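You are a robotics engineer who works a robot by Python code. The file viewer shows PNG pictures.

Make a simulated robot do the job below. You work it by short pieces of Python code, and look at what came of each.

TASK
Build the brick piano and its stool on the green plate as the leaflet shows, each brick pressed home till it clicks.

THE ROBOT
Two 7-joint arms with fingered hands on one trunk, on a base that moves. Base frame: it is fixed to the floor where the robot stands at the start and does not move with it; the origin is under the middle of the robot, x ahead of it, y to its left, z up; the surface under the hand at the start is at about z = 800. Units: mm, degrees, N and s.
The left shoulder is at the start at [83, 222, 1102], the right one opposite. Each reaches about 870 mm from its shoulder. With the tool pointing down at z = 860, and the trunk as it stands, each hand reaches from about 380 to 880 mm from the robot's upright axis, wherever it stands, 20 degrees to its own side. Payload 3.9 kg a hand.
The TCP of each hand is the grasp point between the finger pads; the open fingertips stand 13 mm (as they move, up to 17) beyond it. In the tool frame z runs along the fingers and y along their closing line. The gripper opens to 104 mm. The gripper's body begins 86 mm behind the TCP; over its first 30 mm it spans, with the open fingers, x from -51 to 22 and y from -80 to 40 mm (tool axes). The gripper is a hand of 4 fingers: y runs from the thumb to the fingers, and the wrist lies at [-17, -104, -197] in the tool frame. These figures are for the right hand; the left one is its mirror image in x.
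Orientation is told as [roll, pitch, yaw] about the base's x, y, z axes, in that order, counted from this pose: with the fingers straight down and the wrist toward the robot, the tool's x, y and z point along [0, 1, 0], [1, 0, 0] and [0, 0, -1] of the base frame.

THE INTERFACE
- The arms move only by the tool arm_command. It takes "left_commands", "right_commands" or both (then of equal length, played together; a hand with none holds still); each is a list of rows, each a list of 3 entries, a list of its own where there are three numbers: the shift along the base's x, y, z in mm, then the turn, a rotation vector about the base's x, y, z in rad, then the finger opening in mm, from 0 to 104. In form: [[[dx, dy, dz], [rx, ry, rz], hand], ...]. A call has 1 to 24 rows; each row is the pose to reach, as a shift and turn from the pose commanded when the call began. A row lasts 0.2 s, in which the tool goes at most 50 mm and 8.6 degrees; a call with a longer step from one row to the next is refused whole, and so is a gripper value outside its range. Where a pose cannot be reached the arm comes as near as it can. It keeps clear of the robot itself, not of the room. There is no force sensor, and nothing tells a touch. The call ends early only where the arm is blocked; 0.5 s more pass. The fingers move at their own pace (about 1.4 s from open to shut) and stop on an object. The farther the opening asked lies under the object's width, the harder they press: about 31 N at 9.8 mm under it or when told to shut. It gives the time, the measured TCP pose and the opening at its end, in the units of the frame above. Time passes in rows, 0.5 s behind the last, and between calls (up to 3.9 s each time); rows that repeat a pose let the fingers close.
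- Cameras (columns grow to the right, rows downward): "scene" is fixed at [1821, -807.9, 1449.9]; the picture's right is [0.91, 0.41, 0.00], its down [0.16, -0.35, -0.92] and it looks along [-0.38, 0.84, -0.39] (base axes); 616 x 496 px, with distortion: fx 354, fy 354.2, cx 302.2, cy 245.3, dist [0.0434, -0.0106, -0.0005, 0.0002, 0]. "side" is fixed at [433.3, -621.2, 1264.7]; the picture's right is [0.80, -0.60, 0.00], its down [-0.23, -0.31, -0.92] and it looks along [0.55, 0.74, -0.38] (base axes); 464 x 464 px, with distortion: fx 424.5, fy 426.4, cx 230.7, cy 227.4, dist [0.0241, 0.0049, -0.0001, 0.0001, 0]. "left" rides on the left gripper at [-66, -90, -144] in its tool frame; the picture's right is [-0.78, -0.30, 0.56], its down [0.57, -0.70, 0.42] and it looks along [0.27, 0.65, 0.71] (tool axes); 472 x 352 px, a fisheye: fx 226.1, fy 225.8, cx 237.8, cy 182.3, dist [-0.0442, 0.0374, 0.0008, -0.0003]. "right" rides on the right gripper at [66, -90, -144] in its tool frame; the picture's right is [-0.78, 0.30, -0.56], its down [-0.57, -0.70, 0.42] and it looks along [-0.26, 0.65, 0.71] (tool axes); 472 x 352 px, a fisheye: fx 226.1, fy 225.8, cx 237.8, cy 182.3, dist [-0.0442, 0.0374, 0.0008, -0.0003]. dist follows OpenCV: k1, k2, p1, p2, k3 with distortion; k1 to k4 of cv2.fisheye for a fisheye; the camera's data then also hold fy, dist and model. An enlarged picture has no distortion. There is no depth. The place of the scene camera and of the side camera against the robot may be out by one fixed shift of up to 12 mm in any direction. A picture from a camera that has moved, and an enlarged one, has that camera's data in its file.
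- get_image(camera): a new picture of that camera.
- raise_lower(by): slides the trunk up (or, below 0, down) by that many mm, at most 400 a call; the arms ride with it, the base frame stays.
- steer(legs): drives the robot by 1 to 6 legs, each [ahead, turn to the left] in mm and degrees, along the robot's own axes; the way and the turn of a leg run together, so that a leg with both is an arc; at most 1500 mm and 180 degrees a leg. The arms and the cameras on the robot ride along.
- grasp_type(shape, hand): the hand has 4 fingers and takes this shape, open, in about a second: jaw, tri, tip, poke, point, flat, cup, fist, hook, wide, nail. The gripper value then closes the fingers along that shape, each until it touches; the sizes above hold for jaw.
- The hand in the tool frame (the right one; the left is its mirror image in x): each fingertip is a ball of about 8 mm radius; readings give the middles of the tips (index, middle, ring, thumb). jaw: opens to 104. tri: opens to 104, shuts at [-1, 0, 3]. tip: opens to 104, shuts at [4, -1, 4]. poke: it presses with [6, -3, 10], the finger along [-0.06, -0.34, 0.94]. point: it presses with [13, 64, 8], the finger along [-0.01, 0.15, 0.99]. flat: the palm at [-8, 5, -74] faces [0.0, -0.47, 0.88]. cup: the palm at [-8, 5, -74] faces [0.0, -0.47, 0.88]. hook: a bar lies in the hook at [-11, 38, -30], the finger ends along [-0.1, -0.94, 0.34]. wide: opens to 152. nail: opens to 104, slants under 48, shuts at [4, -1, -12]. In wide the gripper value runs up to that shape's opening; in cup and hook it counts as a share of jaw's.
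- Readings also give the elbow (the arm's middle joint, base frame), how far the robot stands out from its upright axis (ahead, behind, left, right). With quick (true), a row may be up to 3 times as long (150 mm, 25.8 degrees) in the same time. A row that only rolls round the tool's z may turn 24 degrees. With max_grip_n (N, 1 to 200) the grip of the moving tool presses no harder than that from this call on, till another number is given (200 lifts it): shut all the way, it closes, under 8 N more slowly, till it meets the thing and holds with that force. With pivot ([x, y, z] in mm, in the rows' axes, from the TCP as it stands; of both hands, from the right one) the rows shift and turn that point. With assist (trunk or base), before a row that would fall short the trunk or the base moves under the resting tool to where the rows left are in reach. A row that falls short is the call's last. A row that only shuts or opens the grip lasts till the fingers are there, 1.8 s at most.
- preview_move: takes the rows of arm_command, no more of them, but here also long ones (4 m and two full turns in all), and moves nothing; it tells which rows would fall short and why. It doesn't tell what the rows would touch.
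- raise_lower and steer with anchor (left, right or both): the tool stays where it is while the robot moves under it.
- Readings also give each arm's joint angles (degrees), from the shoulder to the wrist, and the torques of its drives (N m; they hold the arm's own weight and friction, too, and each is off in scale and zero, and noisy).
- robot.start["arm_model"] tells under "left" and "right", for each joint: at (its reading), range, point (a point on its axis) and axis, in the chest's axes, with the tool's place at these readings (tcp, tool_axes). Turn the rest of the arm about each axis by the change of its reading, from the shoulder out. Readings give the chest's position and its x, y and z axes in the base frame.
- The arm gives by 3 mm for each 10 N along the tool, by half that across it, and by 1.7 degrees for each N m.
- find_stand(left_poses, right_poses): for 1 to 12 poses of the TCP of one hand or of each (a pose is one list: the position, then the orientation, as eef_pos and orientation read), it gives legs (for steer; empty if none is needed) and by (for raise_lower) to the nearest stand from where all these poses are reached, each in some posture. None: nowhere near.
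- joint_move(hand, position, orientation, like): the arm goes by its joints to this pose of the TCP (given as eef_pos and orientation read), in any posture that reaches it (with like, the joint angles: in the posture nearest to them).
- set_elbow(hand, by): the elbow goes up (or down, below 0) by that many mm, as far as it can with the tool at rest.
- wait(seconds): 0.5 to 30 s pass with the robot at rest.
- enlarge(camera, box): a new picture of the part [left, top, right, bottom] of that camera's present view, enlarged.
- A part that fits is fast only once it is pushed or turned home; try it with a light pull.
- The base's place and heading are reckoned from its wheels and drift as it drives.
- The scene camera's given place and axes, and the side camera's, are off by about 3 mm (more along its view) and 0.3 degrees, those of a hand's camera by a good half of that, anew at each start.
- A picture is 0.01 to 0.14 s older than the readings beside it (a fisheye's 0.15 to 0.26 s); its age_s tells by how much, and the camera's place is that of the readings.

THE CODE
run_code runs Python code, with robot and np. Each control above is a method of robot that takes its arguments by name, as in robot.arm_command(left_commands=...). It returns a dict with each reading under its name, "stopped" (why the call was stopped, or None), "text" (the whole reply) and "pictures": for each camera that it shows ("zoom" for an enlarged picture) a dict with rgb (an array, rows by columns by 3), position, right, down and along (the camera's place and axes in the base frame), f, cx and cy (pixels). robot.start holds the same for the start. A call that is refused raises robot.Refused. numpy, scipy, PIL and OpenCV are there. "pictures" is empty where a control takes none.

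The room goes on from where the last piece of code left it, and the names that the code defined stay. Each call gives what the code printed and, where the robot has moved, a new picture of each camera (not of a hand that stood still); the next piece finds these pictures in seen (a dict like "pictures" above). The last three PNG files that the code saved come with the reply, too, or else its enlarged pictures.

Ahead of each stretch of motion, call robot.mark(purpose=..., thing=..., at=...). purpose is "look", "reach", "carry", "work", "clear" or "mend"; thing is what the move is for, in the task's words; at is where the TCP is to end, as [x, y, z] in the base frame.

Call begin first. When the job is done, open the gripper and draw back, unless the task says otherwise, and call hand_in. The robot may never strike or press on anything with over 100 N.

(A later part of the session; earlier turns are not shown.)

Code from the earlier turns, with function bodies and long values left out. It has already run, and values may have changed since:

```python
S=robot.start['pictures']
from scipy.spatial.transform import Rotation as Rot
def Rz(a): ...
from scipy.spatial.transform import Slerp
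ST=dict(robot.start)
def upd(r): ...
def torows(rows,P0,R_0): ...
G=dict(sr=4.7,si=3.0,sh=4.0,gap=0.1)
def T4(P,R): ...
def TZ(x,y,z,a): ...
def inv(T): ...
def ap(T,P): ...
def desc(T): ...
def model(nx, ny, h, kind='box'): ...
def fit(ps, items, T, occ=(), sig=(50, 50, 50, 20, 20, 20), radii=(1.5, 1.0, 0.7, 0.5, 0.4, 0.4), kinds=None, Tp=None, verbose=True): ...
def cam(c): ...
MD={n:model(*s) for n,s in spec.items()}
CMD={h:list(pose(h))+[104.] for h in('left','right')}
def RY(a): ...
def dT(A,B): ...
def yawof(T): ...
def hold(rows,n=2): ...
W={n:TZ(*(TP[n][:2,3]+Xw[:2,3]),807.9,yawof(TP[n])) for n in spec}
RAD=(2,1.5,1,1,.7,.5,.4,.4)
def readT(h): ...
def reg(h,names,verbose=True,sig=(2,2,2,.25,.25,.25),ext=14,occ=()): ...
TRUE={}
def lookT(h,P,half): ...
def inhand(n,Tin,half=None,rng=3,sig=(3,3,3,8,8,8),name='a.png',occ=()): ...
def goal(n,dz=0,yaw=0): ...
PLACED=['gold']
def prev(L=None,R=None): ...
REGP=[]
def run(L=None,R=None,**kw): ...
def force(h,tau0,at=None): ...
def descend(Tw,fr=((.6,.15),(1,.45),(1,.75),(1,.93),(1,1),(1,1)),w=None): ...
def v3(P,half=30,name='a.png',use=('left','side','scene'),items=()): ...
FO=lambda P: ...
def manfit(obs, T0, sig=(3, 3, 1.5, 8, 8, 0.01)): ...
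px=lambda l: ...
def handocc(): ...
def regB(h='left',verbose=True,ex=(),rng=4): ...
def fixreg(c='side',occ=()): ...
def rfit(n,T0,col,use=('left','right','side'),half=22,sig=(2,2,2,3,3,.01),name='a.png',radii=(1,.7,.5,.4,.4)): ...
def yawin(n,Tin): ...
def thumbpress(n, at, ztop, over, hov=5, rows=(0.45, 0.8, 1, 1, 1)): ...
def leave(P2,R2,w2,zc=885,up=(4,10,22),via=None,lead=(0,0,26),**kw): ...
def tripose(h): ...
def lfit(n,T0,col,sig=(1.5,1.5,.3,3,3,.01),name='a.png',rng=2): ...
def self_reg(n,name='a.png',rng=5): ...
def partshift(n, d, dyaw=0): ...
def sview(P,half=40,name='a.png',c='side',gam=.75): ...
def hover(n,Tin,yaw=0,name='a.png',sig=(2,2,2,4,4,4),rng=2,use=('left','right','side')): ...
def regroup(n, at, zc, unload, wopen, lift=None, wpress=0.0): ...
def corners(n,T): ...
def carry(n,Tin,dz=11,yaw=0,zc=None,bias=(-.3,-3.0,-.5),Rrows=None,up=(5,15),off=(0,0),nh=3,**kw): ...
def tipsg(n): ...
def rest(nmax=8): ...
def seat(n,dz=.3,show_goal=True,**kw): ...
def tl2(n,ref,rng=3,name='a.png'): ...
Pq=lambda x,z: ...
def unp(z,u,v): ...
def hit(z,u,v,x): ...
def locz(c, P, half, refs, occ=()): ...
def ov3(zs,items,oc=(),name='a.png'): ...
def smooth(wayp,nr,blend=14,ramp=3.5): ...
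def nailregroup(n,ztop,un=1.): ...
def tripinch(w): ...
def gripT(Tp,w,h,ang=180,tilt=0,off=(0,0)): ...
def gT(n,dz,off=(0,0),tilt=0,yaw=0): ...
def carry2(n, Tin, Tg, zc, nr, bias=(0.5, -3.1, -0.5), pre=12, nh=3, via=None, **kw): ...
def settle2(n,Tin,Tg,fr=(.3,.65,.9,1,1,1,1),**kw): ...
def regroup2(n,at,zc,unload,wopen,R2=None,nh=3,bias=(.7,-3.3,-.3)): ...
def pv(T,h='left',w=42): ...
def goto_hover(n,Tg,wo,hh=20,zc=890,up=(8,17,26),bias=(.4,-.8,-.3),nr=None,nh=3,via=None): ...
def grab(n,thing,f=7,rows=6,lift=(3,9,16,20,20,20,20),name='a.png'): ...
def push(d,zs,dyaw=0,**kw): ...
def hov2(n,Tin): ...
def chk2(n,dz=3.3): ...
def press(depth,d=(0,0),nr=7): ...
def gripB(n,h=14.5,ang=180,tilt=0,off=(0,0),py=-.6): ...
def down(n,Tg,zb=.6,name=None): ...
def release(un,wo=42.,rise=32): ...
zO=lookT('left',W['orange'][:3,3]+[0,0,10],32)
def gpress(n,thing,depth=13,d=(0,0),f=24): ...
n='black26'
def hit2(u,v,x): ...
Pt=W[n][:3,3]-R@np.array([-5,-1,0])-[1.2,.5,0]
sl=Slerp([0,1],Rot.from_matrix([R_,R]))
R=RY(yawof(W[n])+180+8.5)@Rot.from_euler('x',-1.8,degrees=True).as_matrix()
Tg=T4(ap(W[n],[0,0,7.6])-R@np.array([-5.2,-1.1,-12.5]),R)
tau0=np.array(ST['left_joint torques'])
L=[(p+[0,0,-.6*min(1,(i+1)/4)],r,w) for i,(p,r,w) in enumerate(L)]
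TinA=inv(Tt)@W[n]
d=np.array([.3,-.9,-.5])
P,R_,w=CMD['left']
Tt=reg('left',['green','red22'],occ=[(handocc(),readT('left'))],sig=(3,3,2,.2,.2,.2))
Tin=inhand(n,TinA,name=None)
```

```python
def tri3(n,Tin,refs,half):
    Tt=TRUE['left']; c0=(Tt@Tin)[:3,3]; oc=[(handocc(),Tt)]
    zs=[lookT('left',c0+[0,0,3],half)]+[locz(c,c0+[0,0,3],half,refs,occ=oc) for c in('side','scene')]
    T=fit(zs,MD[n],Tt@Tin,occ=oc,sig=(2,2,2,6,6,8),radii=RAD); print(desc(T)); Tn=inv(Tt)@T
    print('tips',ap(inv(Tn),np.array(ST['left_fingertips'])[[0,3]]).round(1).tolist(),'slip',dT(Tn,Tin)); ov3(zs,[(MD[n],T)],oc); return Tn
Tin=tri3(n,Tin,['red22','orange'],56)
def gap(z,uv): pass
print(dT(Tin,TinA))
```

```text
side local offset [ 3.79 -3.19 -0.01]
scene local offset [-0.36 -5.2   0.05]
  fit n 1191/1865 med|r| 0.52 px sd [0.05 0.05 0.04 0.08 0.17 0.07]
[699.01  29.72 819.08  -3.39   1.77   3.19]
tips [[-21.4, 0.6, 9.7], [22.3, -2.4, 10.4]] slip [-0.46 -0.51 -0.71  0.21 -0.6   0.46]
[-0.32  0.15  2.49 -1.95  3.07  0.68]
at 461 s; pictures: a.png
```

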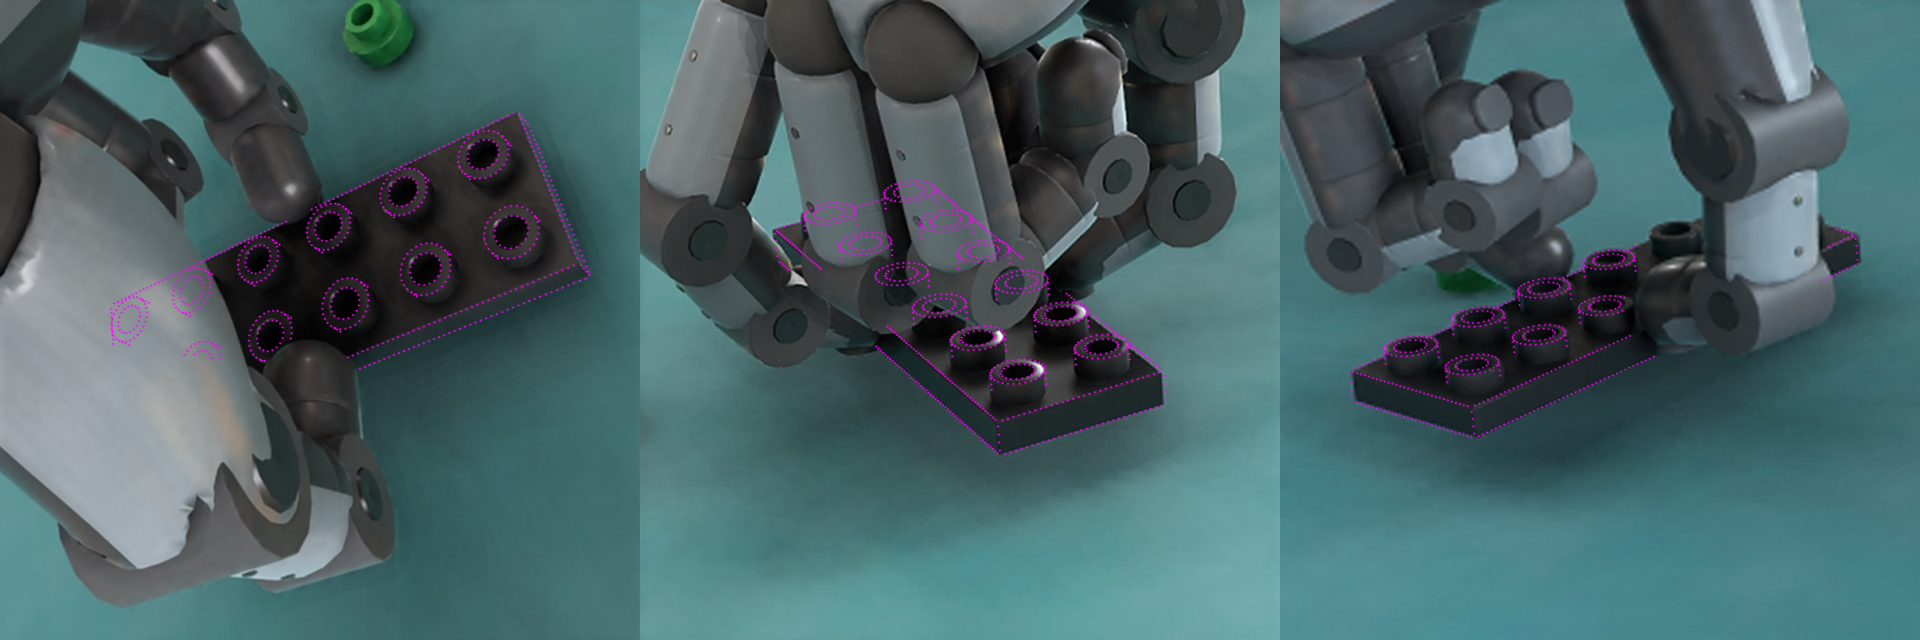

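```python
Tw=goal(n,10)@inv(Tin); P,R_,w=CMD['left']; Rc=Tw[:3,:3]@TRUE['left'][:3,:3].T@R_
Pm=np.array([778,222,P[2]+7.]); Tin1=Tin.copy()
L=hold(smooth([(P,R_,w),(P+[6,14,6],R_,w),(Pm,Rc,w)],9,ramp=3),3); print([np.round(l[0]).tolist() for l in L]); assert prev(L)
run(L); print(ST['left_fingertips'])
TRUE['left']=TZ(-.5,-1.2,-.5,0)@readT('left')
Tl0=inhand.z
Tn=inhand(n,Tin,name=None)
S['side']=cam('side'); S['scene']=cam('scene'); v3((TRUE['left']@Tin)[:3,3]+[0,0,3],52,items=[(MD[n],TRUE['left']@Tin)])
```

```text
[[702.0, 31.0, 823.0], [709.0, 49.0, 826.0], [721.0, 78.0, 826.0], [733.0, 110.0, 826.0], [746.0, 142.0, 826.0], [759.0, 174.0, 826.0], [769.0, 201.0, 827.0], [776.0, 217.0, 827.0], [778.0, 222.0, 827.0], [778.0, 222.0, 827.0], [778.0, 222.0, 827.0], [778.0, 222.0, 827.0]]
every row is in reach
left meas [778.7 223.8 825.6] -cmd [ 0.7  1.8 -1.1] [ 0.2  0.2 -0.1] w 0.0 25.5 tips [-9.5, 19.3, -11.8] [0.3, -23.4, -12.9] t 463.2
[[-9.5, 19.3, -11.8], [11.5, -2.2, -55.2], [30.2, -5.2, -62.9], [0.3, -23.4, -12.9]]
  fit n 480/652 med|r| 0.33 px sd [0.19 0.12 0.28 0.39 0.42 0.22]
black26 [779.54 225.87 826.28  -0.3   -0.26  -0.79] slip in tool axes [ 0.34  0.45  0.75 -0.06  0.56 -0.33] tips [[-21.0, 1.0, 10.5], [22.7, -2.2, 11.1]]
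at 463 s; pictures: scene, left, side, a.png
```

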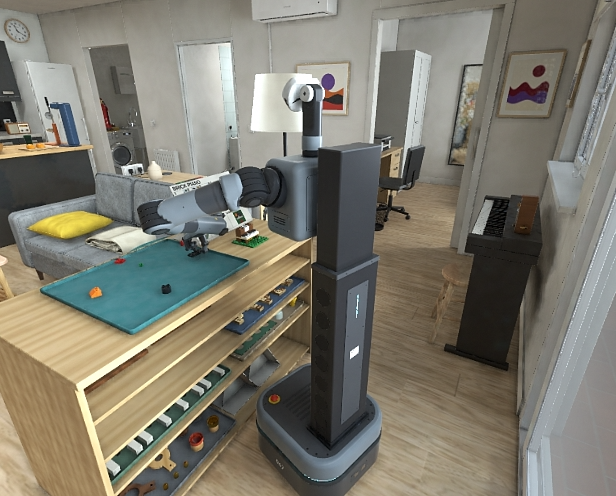

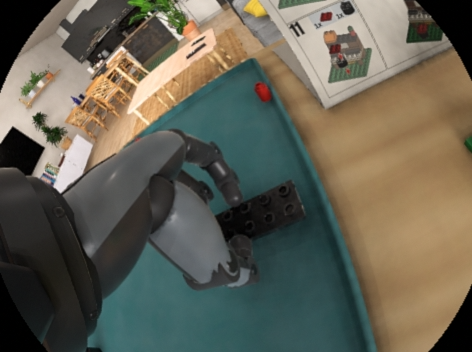

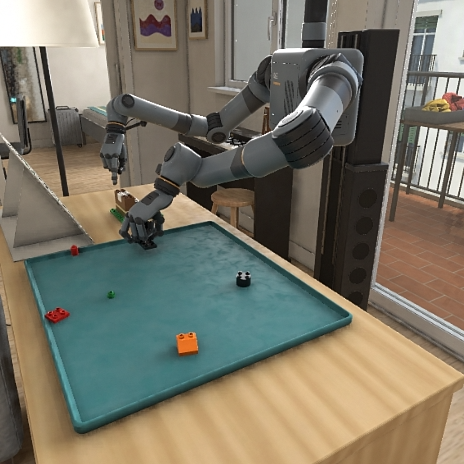

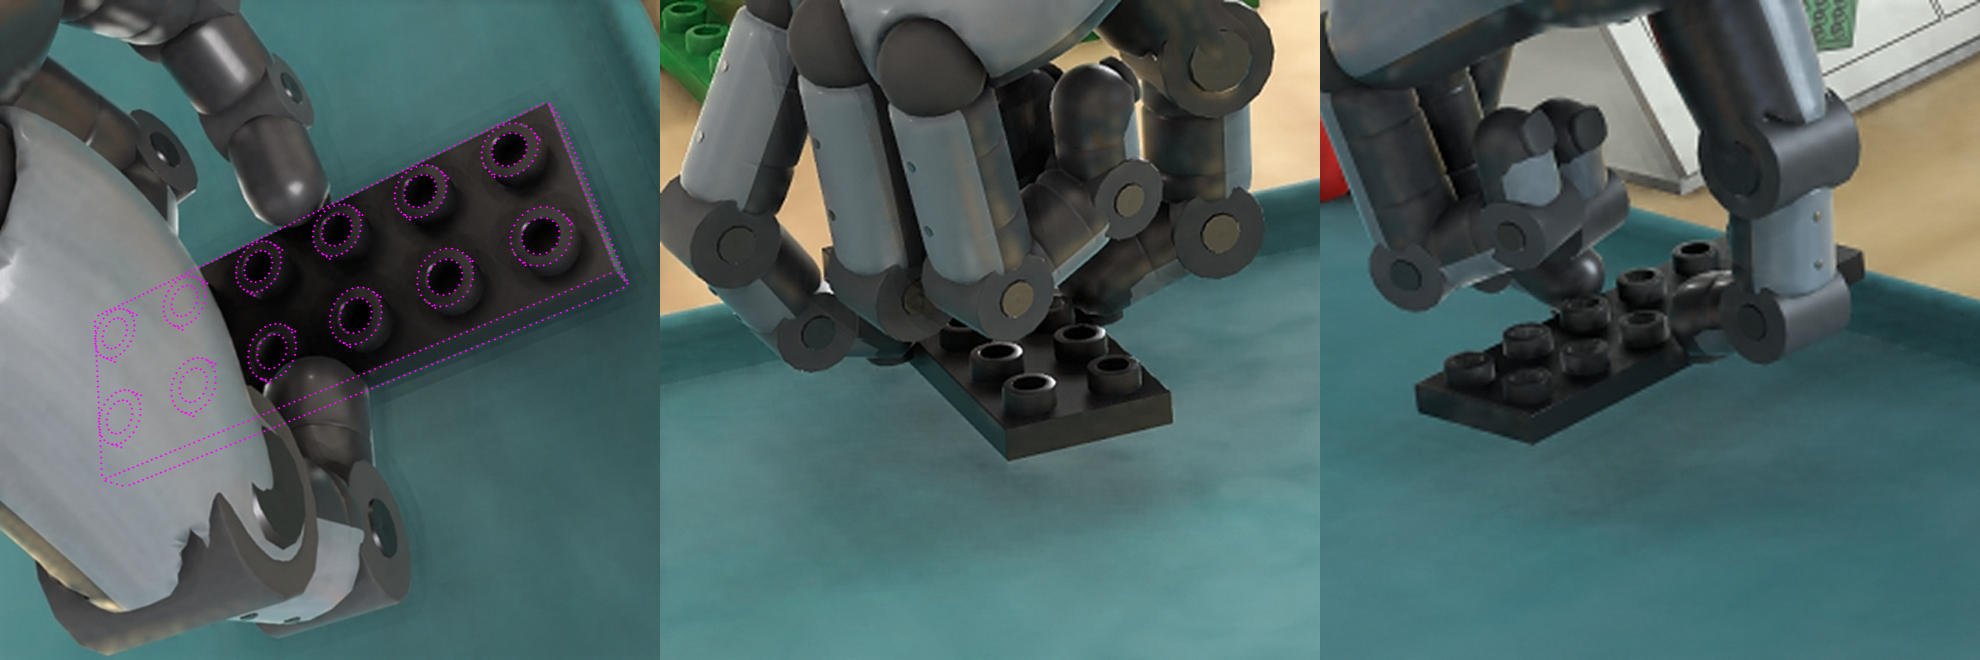

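```python
Tg=gT(n,8); Tw=Tg@inv(Tin); P,R_,w=CMD['left']; Rc=Tw[:3,:3]@TRUE['left'][:3,:3].T@R_; Pc=Tw[:3,3]-np.array([1.5,-2.6,-1.])
L=hold(smooth([(P,R_,w),(P+[3,15,14],R_,w),(np.r_[812,360,Pc[2]+11],Rc,w),(Pc+[0,-10,10],Rc,w),(Pc,Rc,w)],14,ramp=3),3); print([np.round(l[0]).tolist() for l in L]); assert prev(L)
run(L); print(ST['left_fingertips'])
Tin=hov2(n,Tin)
```

```text
[[779.0, 226.0, 831.0], [781.0, 238.0, 839.0], [786.0, 258.0, 849.0], [792.0, 281.0, 858.0], [798.0, 305.0, 867.0], [804.0, 328.0, 876.0], [810.0, 352.0, 885.0], [814.0, 377.0, 888.0], [817.0, 402.0, 888.0], [820.0, 428.0, 888.0], [824.0, 453.0, 888.0], [826.0, 474.0, 886.0], [827.0, 485.0, 881.0], [827.0, 488.0, 878.0], [827.0, 488.0, 878.0], [827.0, 488.0, 878.0], [827.0, 488.0, 878.0]]
every row is in reach
left meas [828.9 488.  875.9] -cmd [ 2.3  0.1 -1.6] [-0.   0.5  0. ] w 0.0 25.2 tips [-9.5, 19.3, -11.8] [0.3, -23.4, -12.9] t 466.7
[[-9.5, 19.3, -11.8], [11.5, -2.2, -55.2], [30.2, -5.2, -62.9], [0.3, -23.4, -12.9]]
  fit n 7005/7278 med|r| 0.55 px sd [0.02 0.04 0.01 0.01 0.01 0.03]
plate [861.09 489.82 800.67   0.02  -0.03  -1.17] moved [-0.07 -0.01  0.01  0.   -0.   -0.05]
  fit n 9611/11201 med|r| 0.33 px sd [0.01 0.01 0.06 0.03 0.03 0.01]
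  true-camimplied [ 0.6  -3.75 -0.61  0.17  0.2   0.17] true-cmd [ 2.72 -2.73 -1.24  0.1   0.55  0.1 ] true-read [ 0.4  -2.84  0.38  0.13  0.09  0.08]
  fit n 484/653 med|r| 0.27 px sd [0.19 0.12 0.28 0.39 0.4  0.22]
black26 [830.04 490.02 878.14  -0.87   0.19  -0.77] slip in tool axes [ 0.27  0.34  0.64 -0.02  0.79 -0.18] tips [[-21.1, 0.8, 10.4], [22.6, -2.3, 11.0]]
left only [ 0.99 -0.4   7.09 -0.89  0.22  0.39]
  fit n 1466/1992 med|r| 0.44 px sd [0.05 0.05 0.04 0.08 0.19 0.07]
black26 in goal frame [ 1.04 -0.36  7.14 -0.54  0.15  0.24]
{'front-right': 6.65, 'front-left': 7.54, 'back-right': 6.73, 'back-left': 7.63}
at 467 s; pictures: scene, left, side, a.png
```

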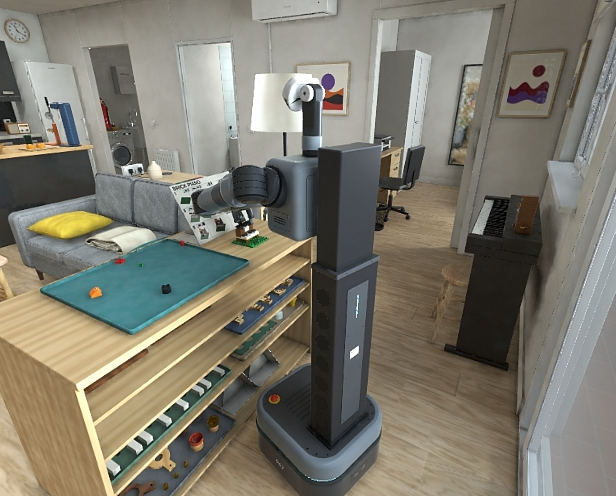

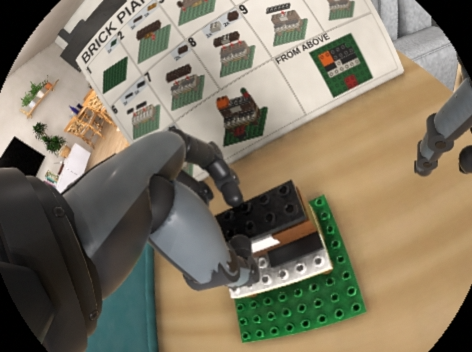

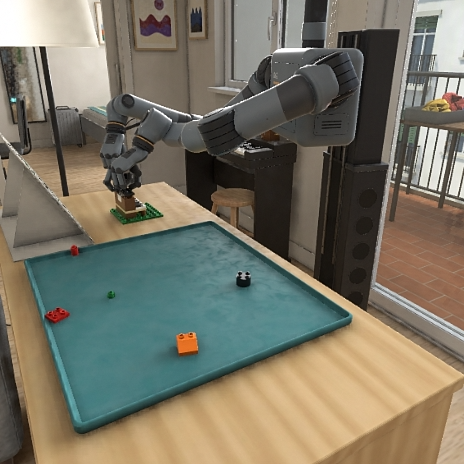

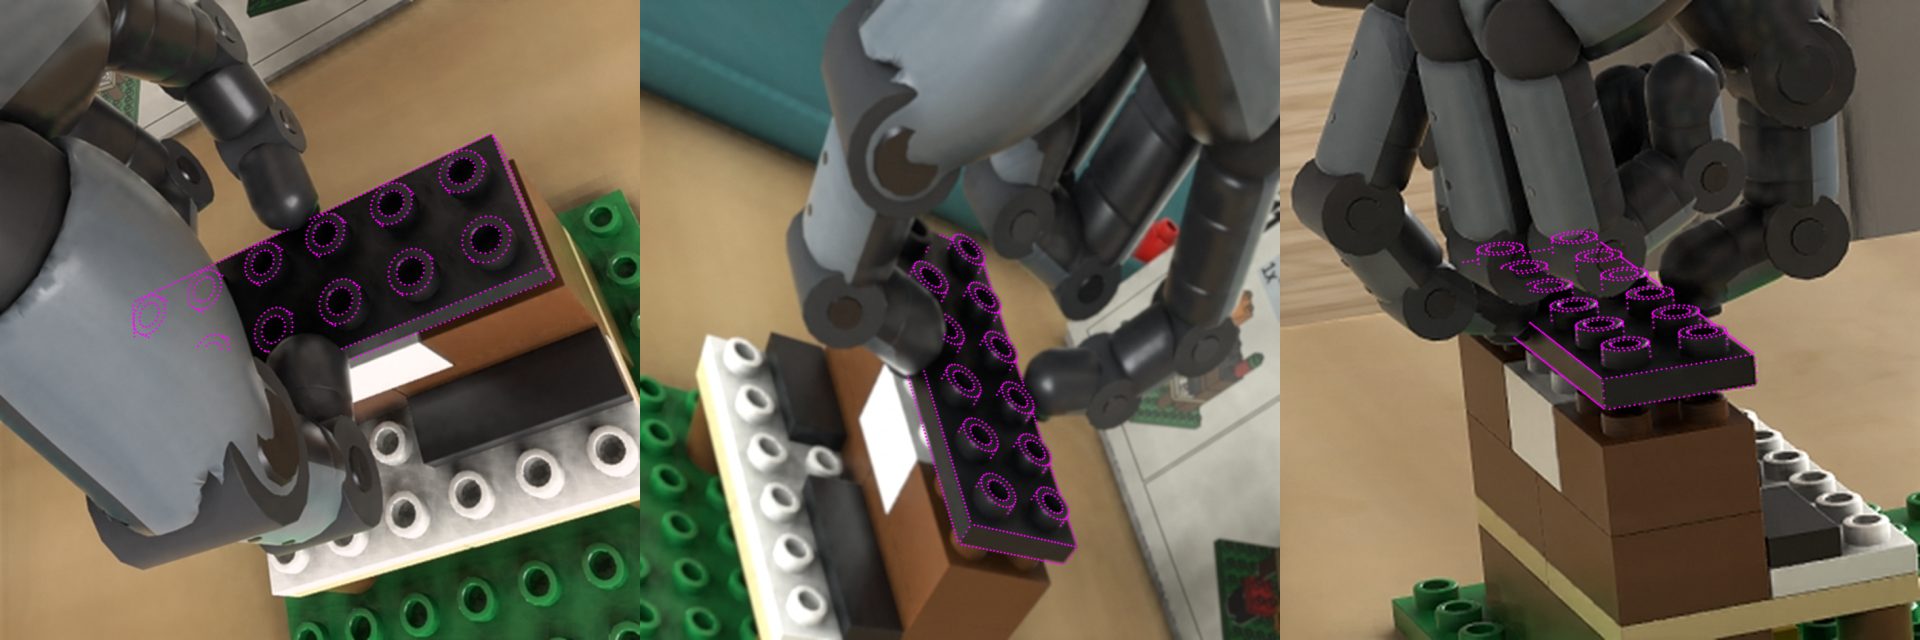

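```python
settle2(n,Tin,gT(n,4.9),fr=(.4,.8,1,1,1,1))
Tin=hov2(n,Tin)
```

```text
step [-1.04  0.4  -2.28]
left meas [827.8 490.2 873.3] -cmd [ 2.3  1.9 -1.9] [-0.2  0.2  0.1] w 0.0 25.2 tips [-9.5, 19.3, -11.8] [0.3, -23.4, -12.9] t 468.1
  fit n 6842/7102 med|r| 0.55 px sd [0.02 0.04 0.01 0.01 0.01 0.03]
plate [861.1  489.82 800.68   0.02  -0.03  -1.17] moved [ 0.01 -0.01  0.01  0.   -0.   -0.  ]
  fit n 9299/10935 med|r| 0.33 px sd [0.01 0.02 0.06 0.03 0.03 0.01]
  true-camimplied [ 0.23 -3.24 -1.57  0.28  0.2   0.06] true-cmd [ 1.92 -2.4  -1.94 -0.11  0.24  0.32] true-read [-0.35 -4.31  0.    0.09  0.07  0.26]
  fit n 482/652 med|r| 0.25 px sd [0.19 0.14 0.28 0.41 0.39 0.22]
black26 [828.11 490.67 875.16  -0.44  -0.32  -0.77] slip in tool axes [ 0.1   0.13  0.07 -0.08  0.24 -0.18] tips [[-21.1, 0.9, 10.4], [22.7, -2.2, 11.0]]
left only [-0.96  0.21  4.11 -0.46 -0.29  0.4 ]
  fit n 1476/1997 med|r| 0.45 px sd [0.05 0.05 0.04 0.08 0.19 0.07]
black26 in goal frame [-0.94  0.32  4.17 -0.05 -0.27  0.19]
{'front-right': 4.2, 'front-left': 4.28, 'back-right': 4.05, 'back-left': 4.13}
at 468 s; pictures: scene, side, a.png
```

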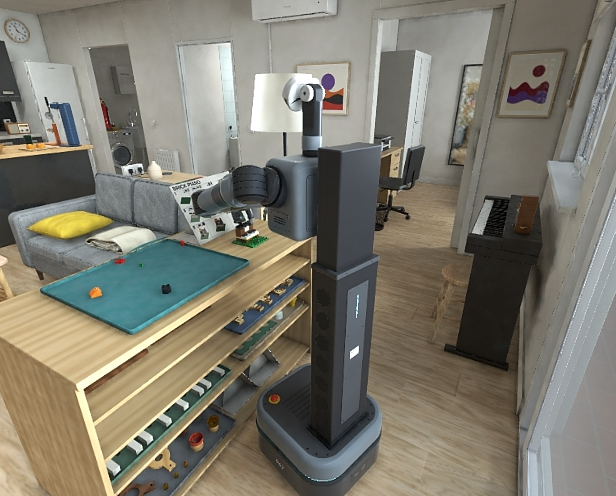

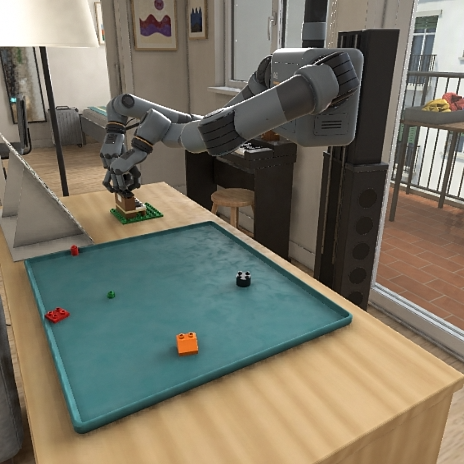

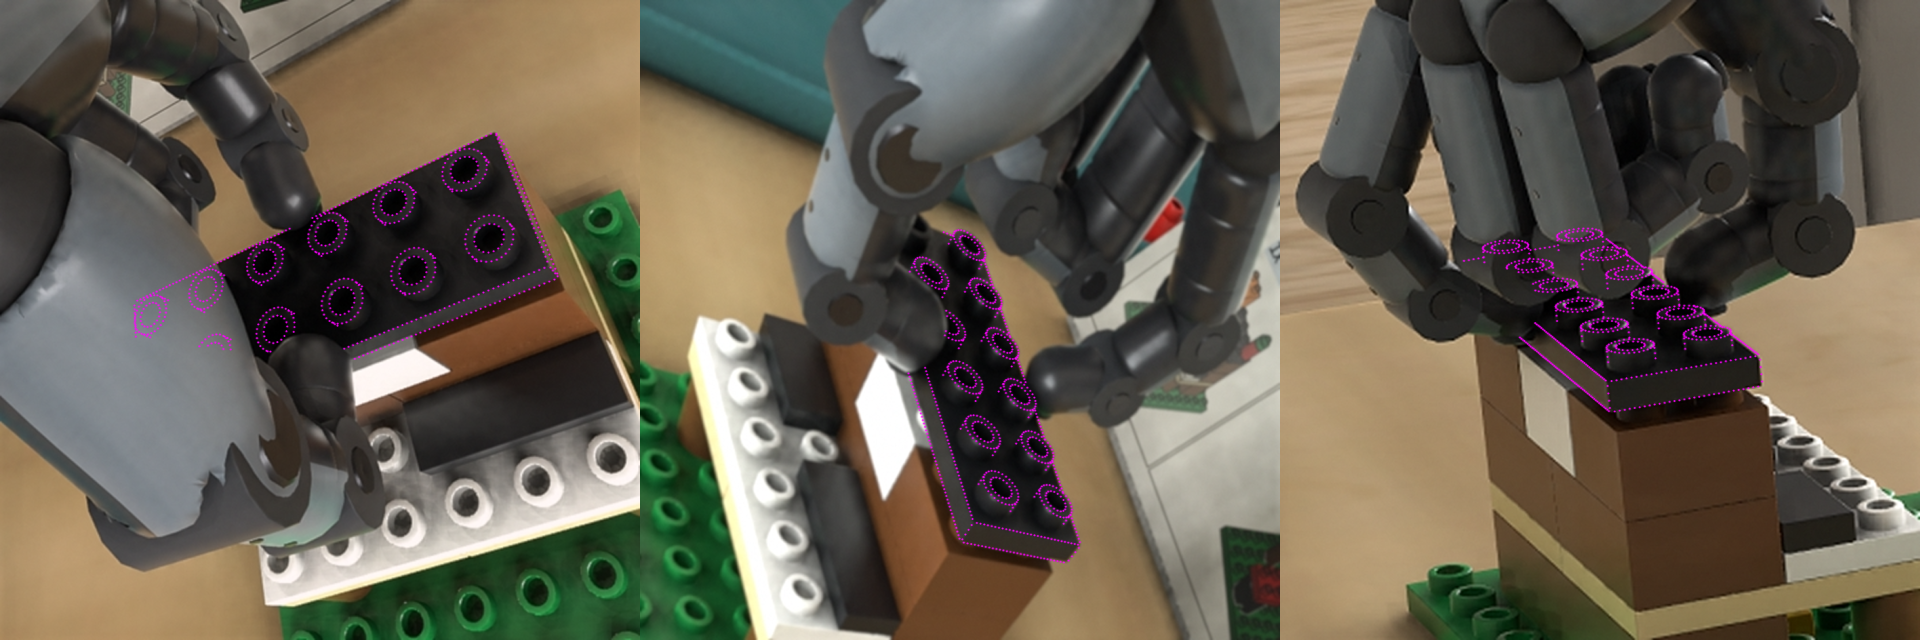

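```python
push((.8,-.3),(0,.4,1.4,2.5,3.4),dyaw=-.15)
Tin=hov2(n,Tin)
```

```text
left meas [828.4 489.2 872.3] -cmd [2.1 1.2 0.5] [-0.1  0.3 -0.2] w 0.0 26.1 tips [-9.5, 19.3, -11.8] [-0.5, -21.2, -13.8] t 469.8
[ 1.4 -0.6  3.8] [[-9.5, 19.3, -11.8], [11.5, -2.2, -55.2], [30.2, -5.2, -62.9], [-0.5, -21.2, -13.8]]
  fit n 6859/7097 med|r| 0.54 px sd [0.02 0.04 0.01 0.01 0.01 0.03]
plate [860.33 489.44 800.68   0.02  -0.03  -1.43] moved [-0.77 -0.38  0.01  0.   -0.   -0.26]
  fit n 9293/11005 med|r| 0.33 px sd [0.01 0.01 0.06 0.03 0.03 0.01]
  true-camimplied [ 0.78 -4.   -0.36  0.21  0.23  0.09] true-cmd [ 2.01 -2.68  0.42 -0.05  0.34 -0.04] true-read [-0.06 -3.89 -0.04  0.06  0.06  0.14]
  fit n 480/620 med|r| 0.24 px sd [0.19 0.12 0.28 0.37 0.37 0.21]
black26 [828.32 490.04 874.53  -0.4   -2.42  -1.22] slip in tool axes [ 0.03  0.77 -0.35  2.12  0.78 -0.38] tips [[-19.9, 1.0, 10.8], [21.5, -1.8, 10.7]]
left only [ 0.03 -0.17  3.47 -0.43 -2.39  0.22]
  fit n 1453/1948 med|r| 0.44 px sd [0.05 0.05 0.04 0.08 0.19 0.07]
black26 in goal frame [ 0.13 -0.03  3.65 -0.03 -2.38 -0.05]
{'front-right': 4.29, 'front-left': 4.34, 'back-right': 2.96, 'back-left': 3.01}
at 470 s; pictures: scene, side, a.png
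```

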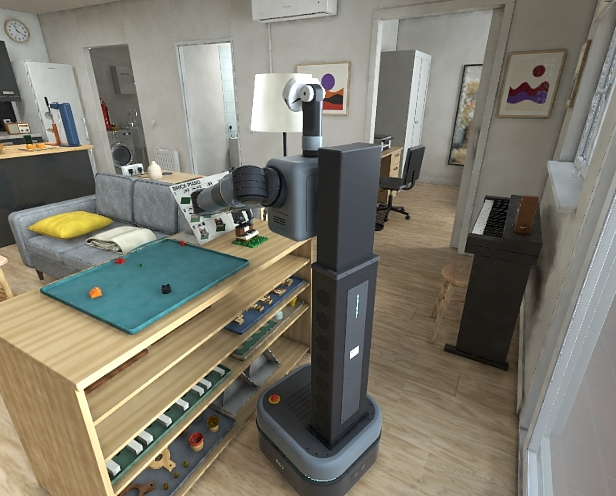

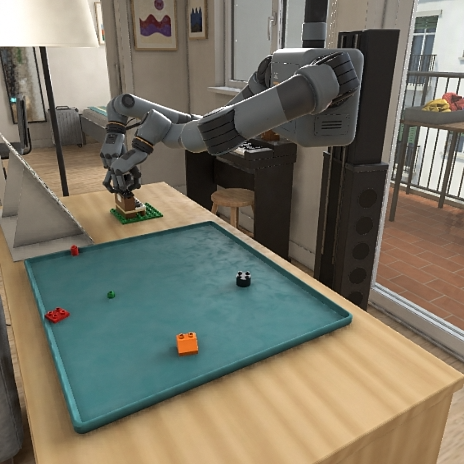

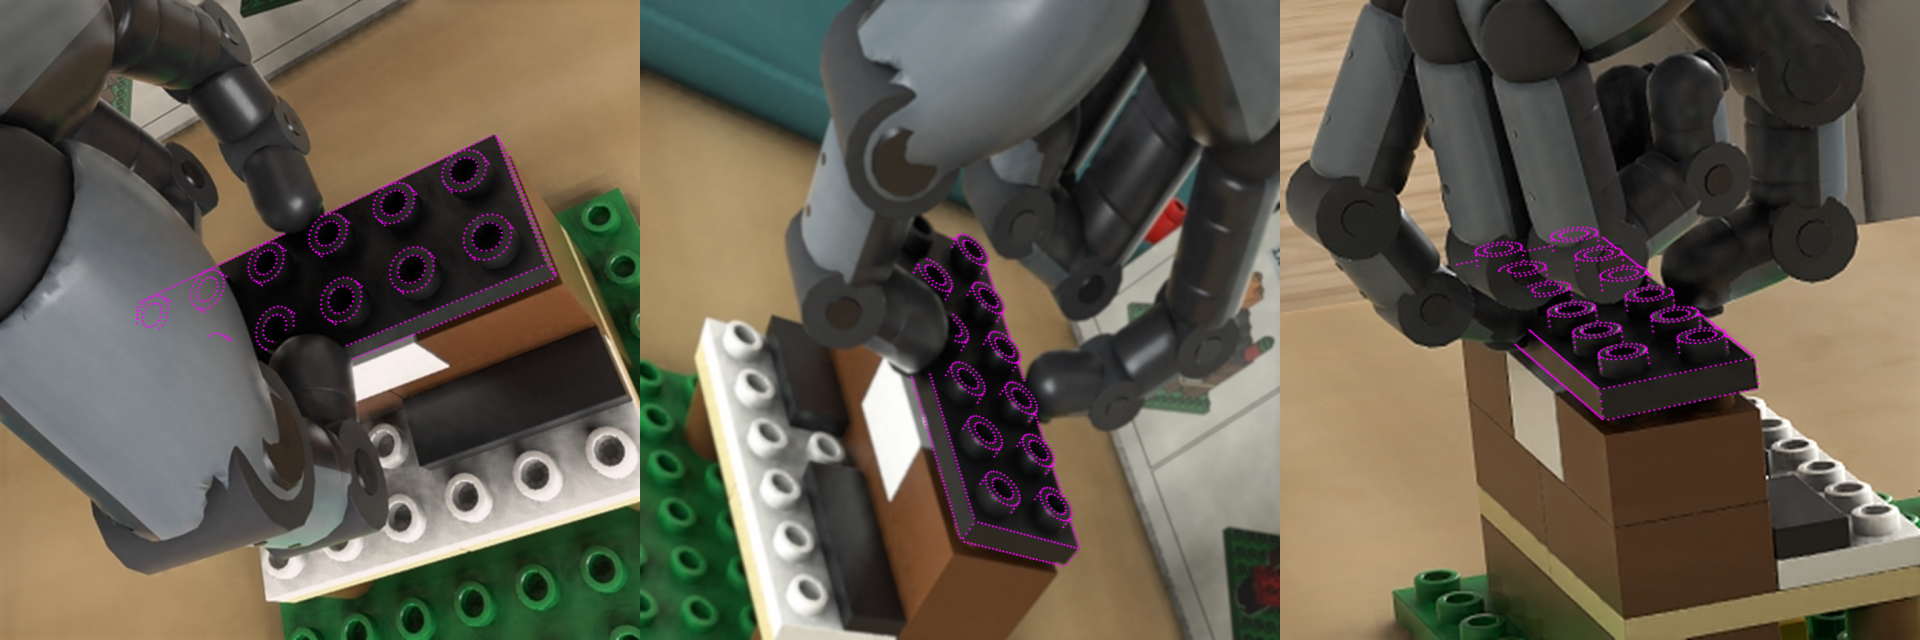

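```python
P,R_,w=CMD['left']; R2=RY(yawof(goal(n))+180); sl=Slerp([0,1],Rot.from_matrix([R_,R2]))
Pp=ap(goal(n),[0.5,0.6,28.5])-np.array([2.,-2.7,-1.]); print(Pp-P)
robot.mark(purpose='work',thing='black 2x6 plate',at=[float(x) for x in Pp-[0,0,6]])
L=[(P+[0,0,.8],R_,34.),(P+[0,0,1],R_,40.),(P+[0,0,2],R_,40.),(P+[0,0,10],R_,40.),(P+[0,0,21],sl(.4).as_matrix(),40.),(np.r_[(P[:2]+Pp[:2])/2,Pp[2]+2],sl(.8).as_matrix(),40.),(Pp+[0,0,3],R2,40.)]
assert prev(L); run(L,max_grip_n=10)
upd(robot.grasp_type(shape='tri',hand='left')); CMD['left'][2]=104.
run([(Pp+[0,0,3],R2,0.)]*3+[(Pp+[0,0,2],R2,0.),(Pp+[0,0,1],R2,0.)]+[(Pp,R2,0.)]*4)
T=chk2(n)
```

```text
[ 0.46628352  5.49573177 28.72198522]
every row is in reach
left meas [829.4 494.6 901.7] -cmd [ 2.6  1.1 -1.9] [ 0.1  0.3 -0.1] w 40.0 39.9 tips [-9.9, 27.1, -10.7] [0.2, -29.1, -12.2] t 472.5
left meas [828.7 495.1 898. ] -cmd [ 1.9  1.6 -2.6] [0.1 0.2 0. ] w 0.0 0.0 tips [-6.7, 4.0, 4.1] [-0.3, -6.0, 1.8] t 479.0
  fit n 6931/7177 med|r| 0.54 px sd [0.02 0.04 0.01 0.01 0.01 0.03]
plate [860.33 489.43 800.69   0.02  -0.03  -1.43] moved [-0.   -0.01  0.01  0.   -0.    0.01]
  fit n 11372/13287 med|r| 0.38 px sd [0.01 0.01 0.06 0.03 0.03 0.01]
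  true-camimplied [ 0.55 -3.01 -1.4   0.19  0.25  0.12] true-cmd [ 2.17 -2.56 -2.21  0.25  0.44  0.24] true-read [ 0.27 -4.17  0.35  0.14  0.25  0.2 ]
  fit n 1511/1729 med|r| 0.43 px sd [0.05 0.05 0.03 0.06 0.19 0.06]
black26 in goal frame [ 0.03 -0.13  3.51 -0.03 -1.31 -0.09]
  tips in goal frame [[-3.4, 7.5, 23.2], [6.7, 1.1, 25.4]]
tips [[-3.4, 7.5, 23.2], [-0.2, -9.7, 24.1], [6.7, 1.1, 25.4]] mean [ 1.  -0.4 24.3]
{'front-right': 3.85, 'front-left': 3.89, 'back-right': 3.12, 'back-left': 3.16}
at 479 s; pictures: scene, left, side, a.png
```

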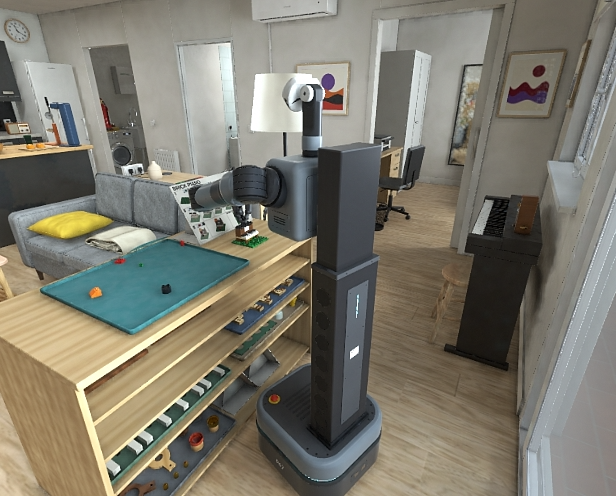

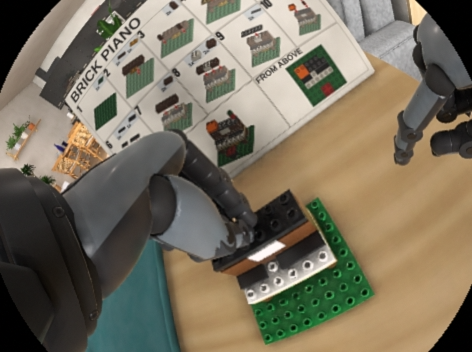

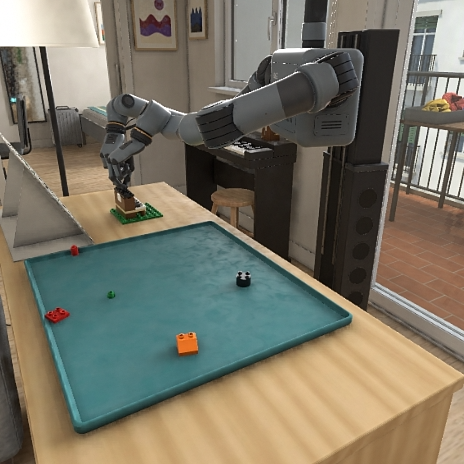

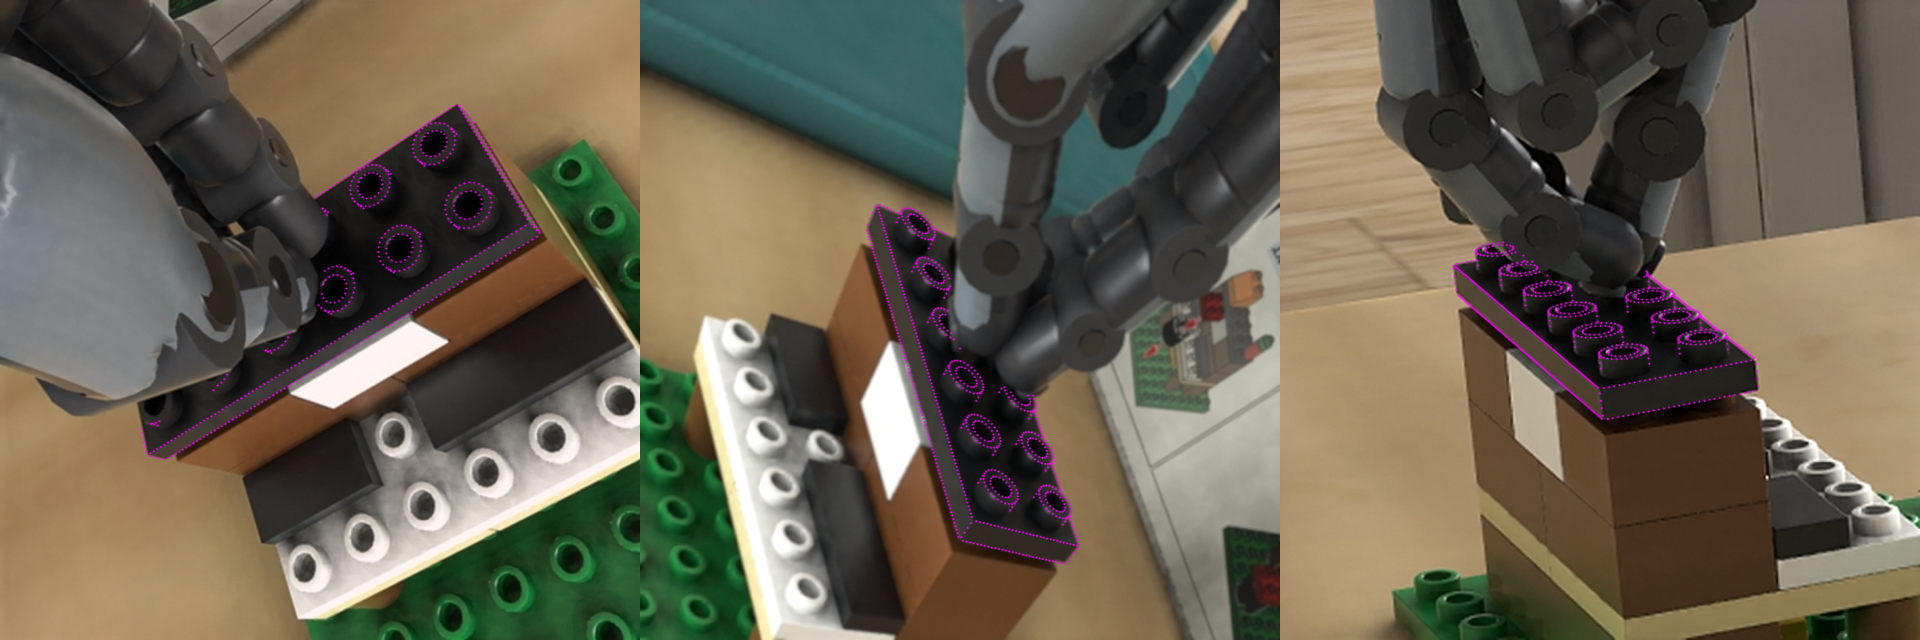

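```python
press(26,(.8,.2),nr=8)
T=seat(n)
```

```text
left meas [829.5 496.  893.7] -cmd [ 1.9  2.3 19.1] [1.1 1.2 0. ] w 0.0 0.0 tips [-6.7, 4.0, 4.1] [1.9, -5.6, 1.3] t 481.3
F [-0.2 -2.1 31.8]
  fit n 6872/7112 med|r| 0.53 px sd [0.02 0.04 0.01 0.01 0.01 0.03]
plate [860.32 489.42 800.69   0.03  -0.03  -1.43] moved [-0.   -0.01  0.    0.   -0.    0.  ]
  fit n 11494/13310 med|r| 0.38 px sd [0.02 0.01 0.06 0.03 0.03 0.01]
  true-camimplied [-0.28 -1.9  -0.87  0.25  0.19  0.13] true-cmd [ 2.68 -2.15 18.54  1.2   1.37  0.26] true-read [ 0.78 -4.47 -0.59  0.07  0.2   0.24]
  fit n 1355/1582 med|r| 0.48 px sd [0.06 0.06 0.04 0.07 0.2  0.06]
black26 in goal frame [-0.11 -0.08 -0.01 -0.04  0.48 -0.08]
  tips in goal frame [[-2.2, 8.2, 18.2], [7.5, -0.4, 20.6]]
tips [[-2.2, 8.2, 18.2], [1.0, -9.0, 18.7], [7.5, -0.4, 20.6]] mean [ 2.1 -0.4 19.2]
{'front-right': -0.18, 'front-left': -0.11, 'back-right': 0.09, 'back-left': 0.16}
at 481 s; pictures: scene, left, side, a.png
```

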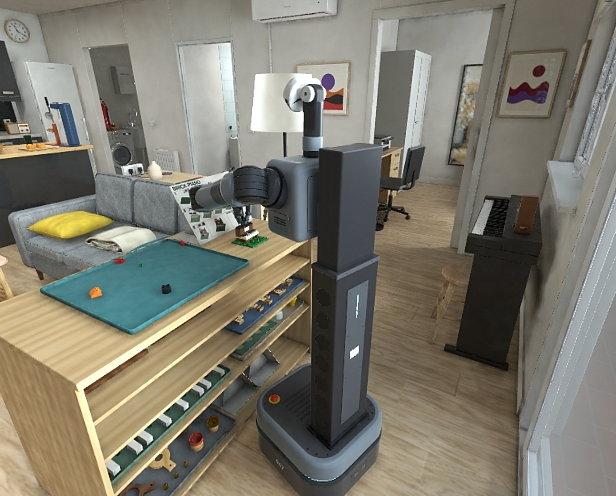

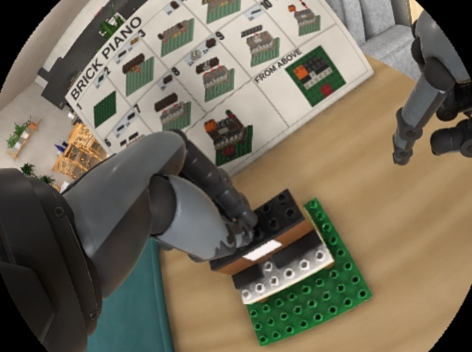

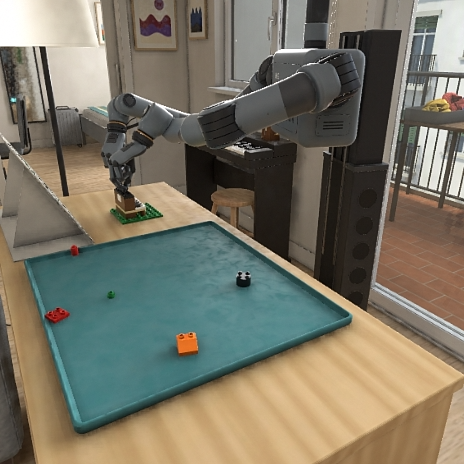

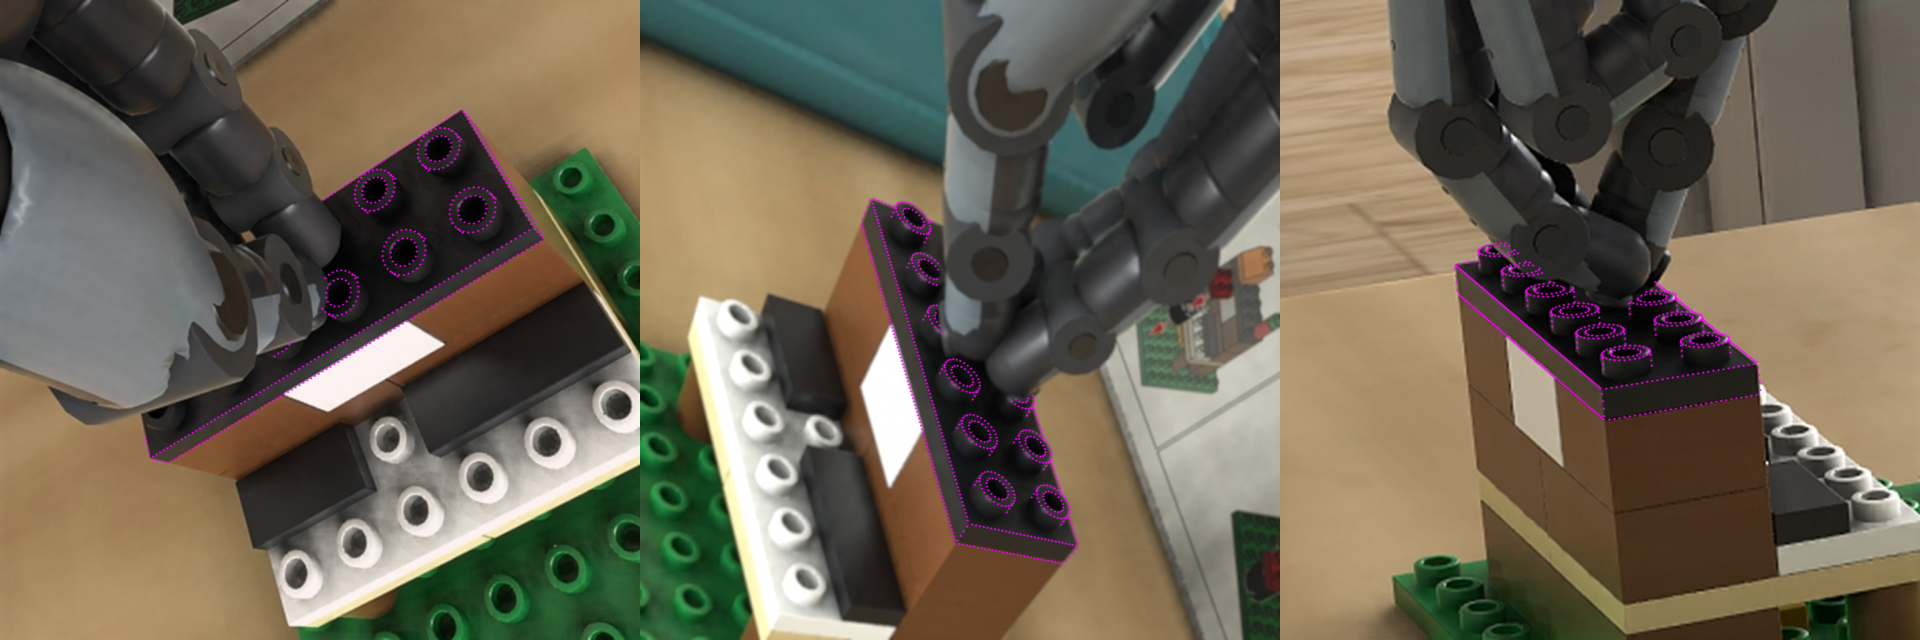

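```python
PLACED.append(n); W[n]=goal(n); REGP.append(n)
n='orange'
def pvs(Ts,h='left',w=42):
    P,R_,_=CMD[h]; L=[(P+[0,0,50],R_,w)]+[(T[:3,3],T[:3,:3],w) for T in Ts]
    t=robot.preview_move(**{h+'_commands':torows(L,P,R_)})['text']; return t.split('left fingertips')[0][:700]
G0=goal(n)[:3,3]+[0,0,18]; P0=W[n][:3,3]+[0,0,18]
print('A',pvs([T4(P0+[0,0,40],RY(161)),T4(P0,RY(161)),T4(np.array([780,100,920.]),RY(215)),T4(G0+[0,0,30],RY(268.6)),T4(G0,RY(268.6))]))
print('B',pvs([T4(np.array([780,100,900.]),RY(125)),T4(P0+[0,0,40],RY(71)),T4(P0,RY(71))]))
print(robot.find_stand(left_poses=[[*map(float,P0),0,0,161.],[*map(float,G0),0,0,-91.4]])['text'])
print(robot.find_stand(left_poses=[[*map(float,G0),0,0,-91.4]])['text'])
```

```text
A every row is in reach

B left hand would fall short: row 3, 4 (row 3: the arm is stretched; short by 26.0 mm and 5.0 degrees; no clear posture reaches the last pose from here; it does with the base 100.0 mm ahead and 0.0 to the left and the trunk moved by -150.0; it does with the tool turned by [-28.0, 10.0, 0.0] degrees about the base axes; with assist the robot looks for a place from which the rows are in reach)

legs: [[0.0, -15.0]]
by: -100.0
legs: [[0.0, -71.6], [237.2, 0.0], [0.0, 71.6]]
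by: 0.0
at 481 s; pictures: scene, side
```

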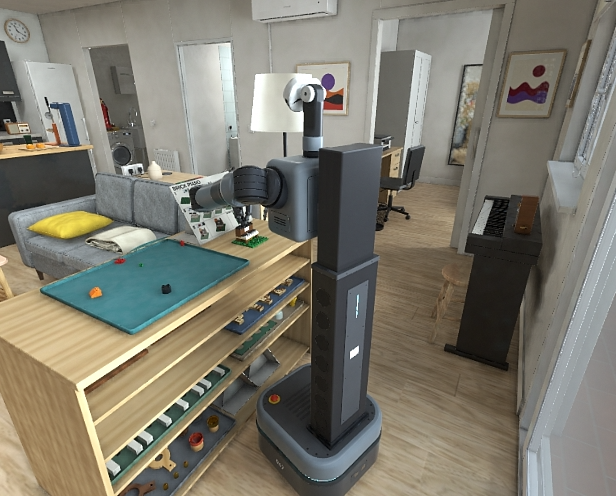

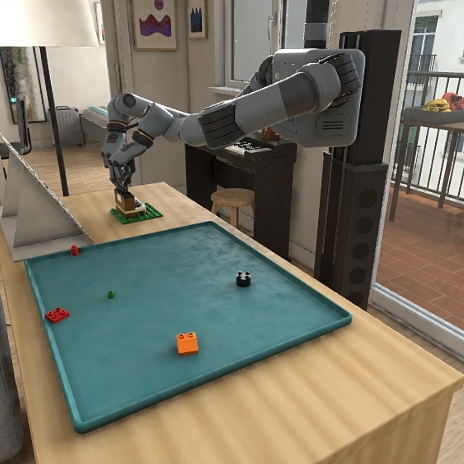

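```python
G['lip']=6.4; MD['orange']=model(2,2,19.2,'slope')
for c in('side','scene'): S[c]=cam(c)
zs=[locz(c,W[n][:3,3]+[0,0,10],30,['orange'],occ=()) for c in('side','scene')]
ov3([zO]+zs,[(MD[n],W[n])])
Tg=gripB(n,h=14.2,ang=270,tilt=4,off=(-3.6,0)); Tin=inv(Tg)@W[n]
print(ap(inv(W[n])@Tg,np.array([[-9.3,21,3.8],[11,21,3.7],[0,-23,2.7]])).round(1))
Tw=goal(n)@inv(Tin); print(desc(Tw))
for dy,dz in((5,0),(0,-16),(0,30)):
    print(pvs([T4(P0+[0,0,40],RY(161)),T4(np.array([780,100,920.]),RY(215)),T4(Tw[:3,3]+[0,0,30],Tw[:3,:3]),T4(Tw[:3,3]+[0,3,dz],Rz(dy)@Tw[:3,:3])]))
```

```text
side local offset [ 3.55 -3.52  0.01]
scene local offset [-0.07 -5.76  0.05]
[[-13.3 -21.5  12.4]
 [  7.  -21.5  12.5]
 [ -4.   22.3  16.6]]
[ 823.46  457.44  895.11 -175.97   -0.03   -1.43]
every row is in reach

every row is in reach

every row is in reach
at 481 s; pictures: scene, side, a.png
```

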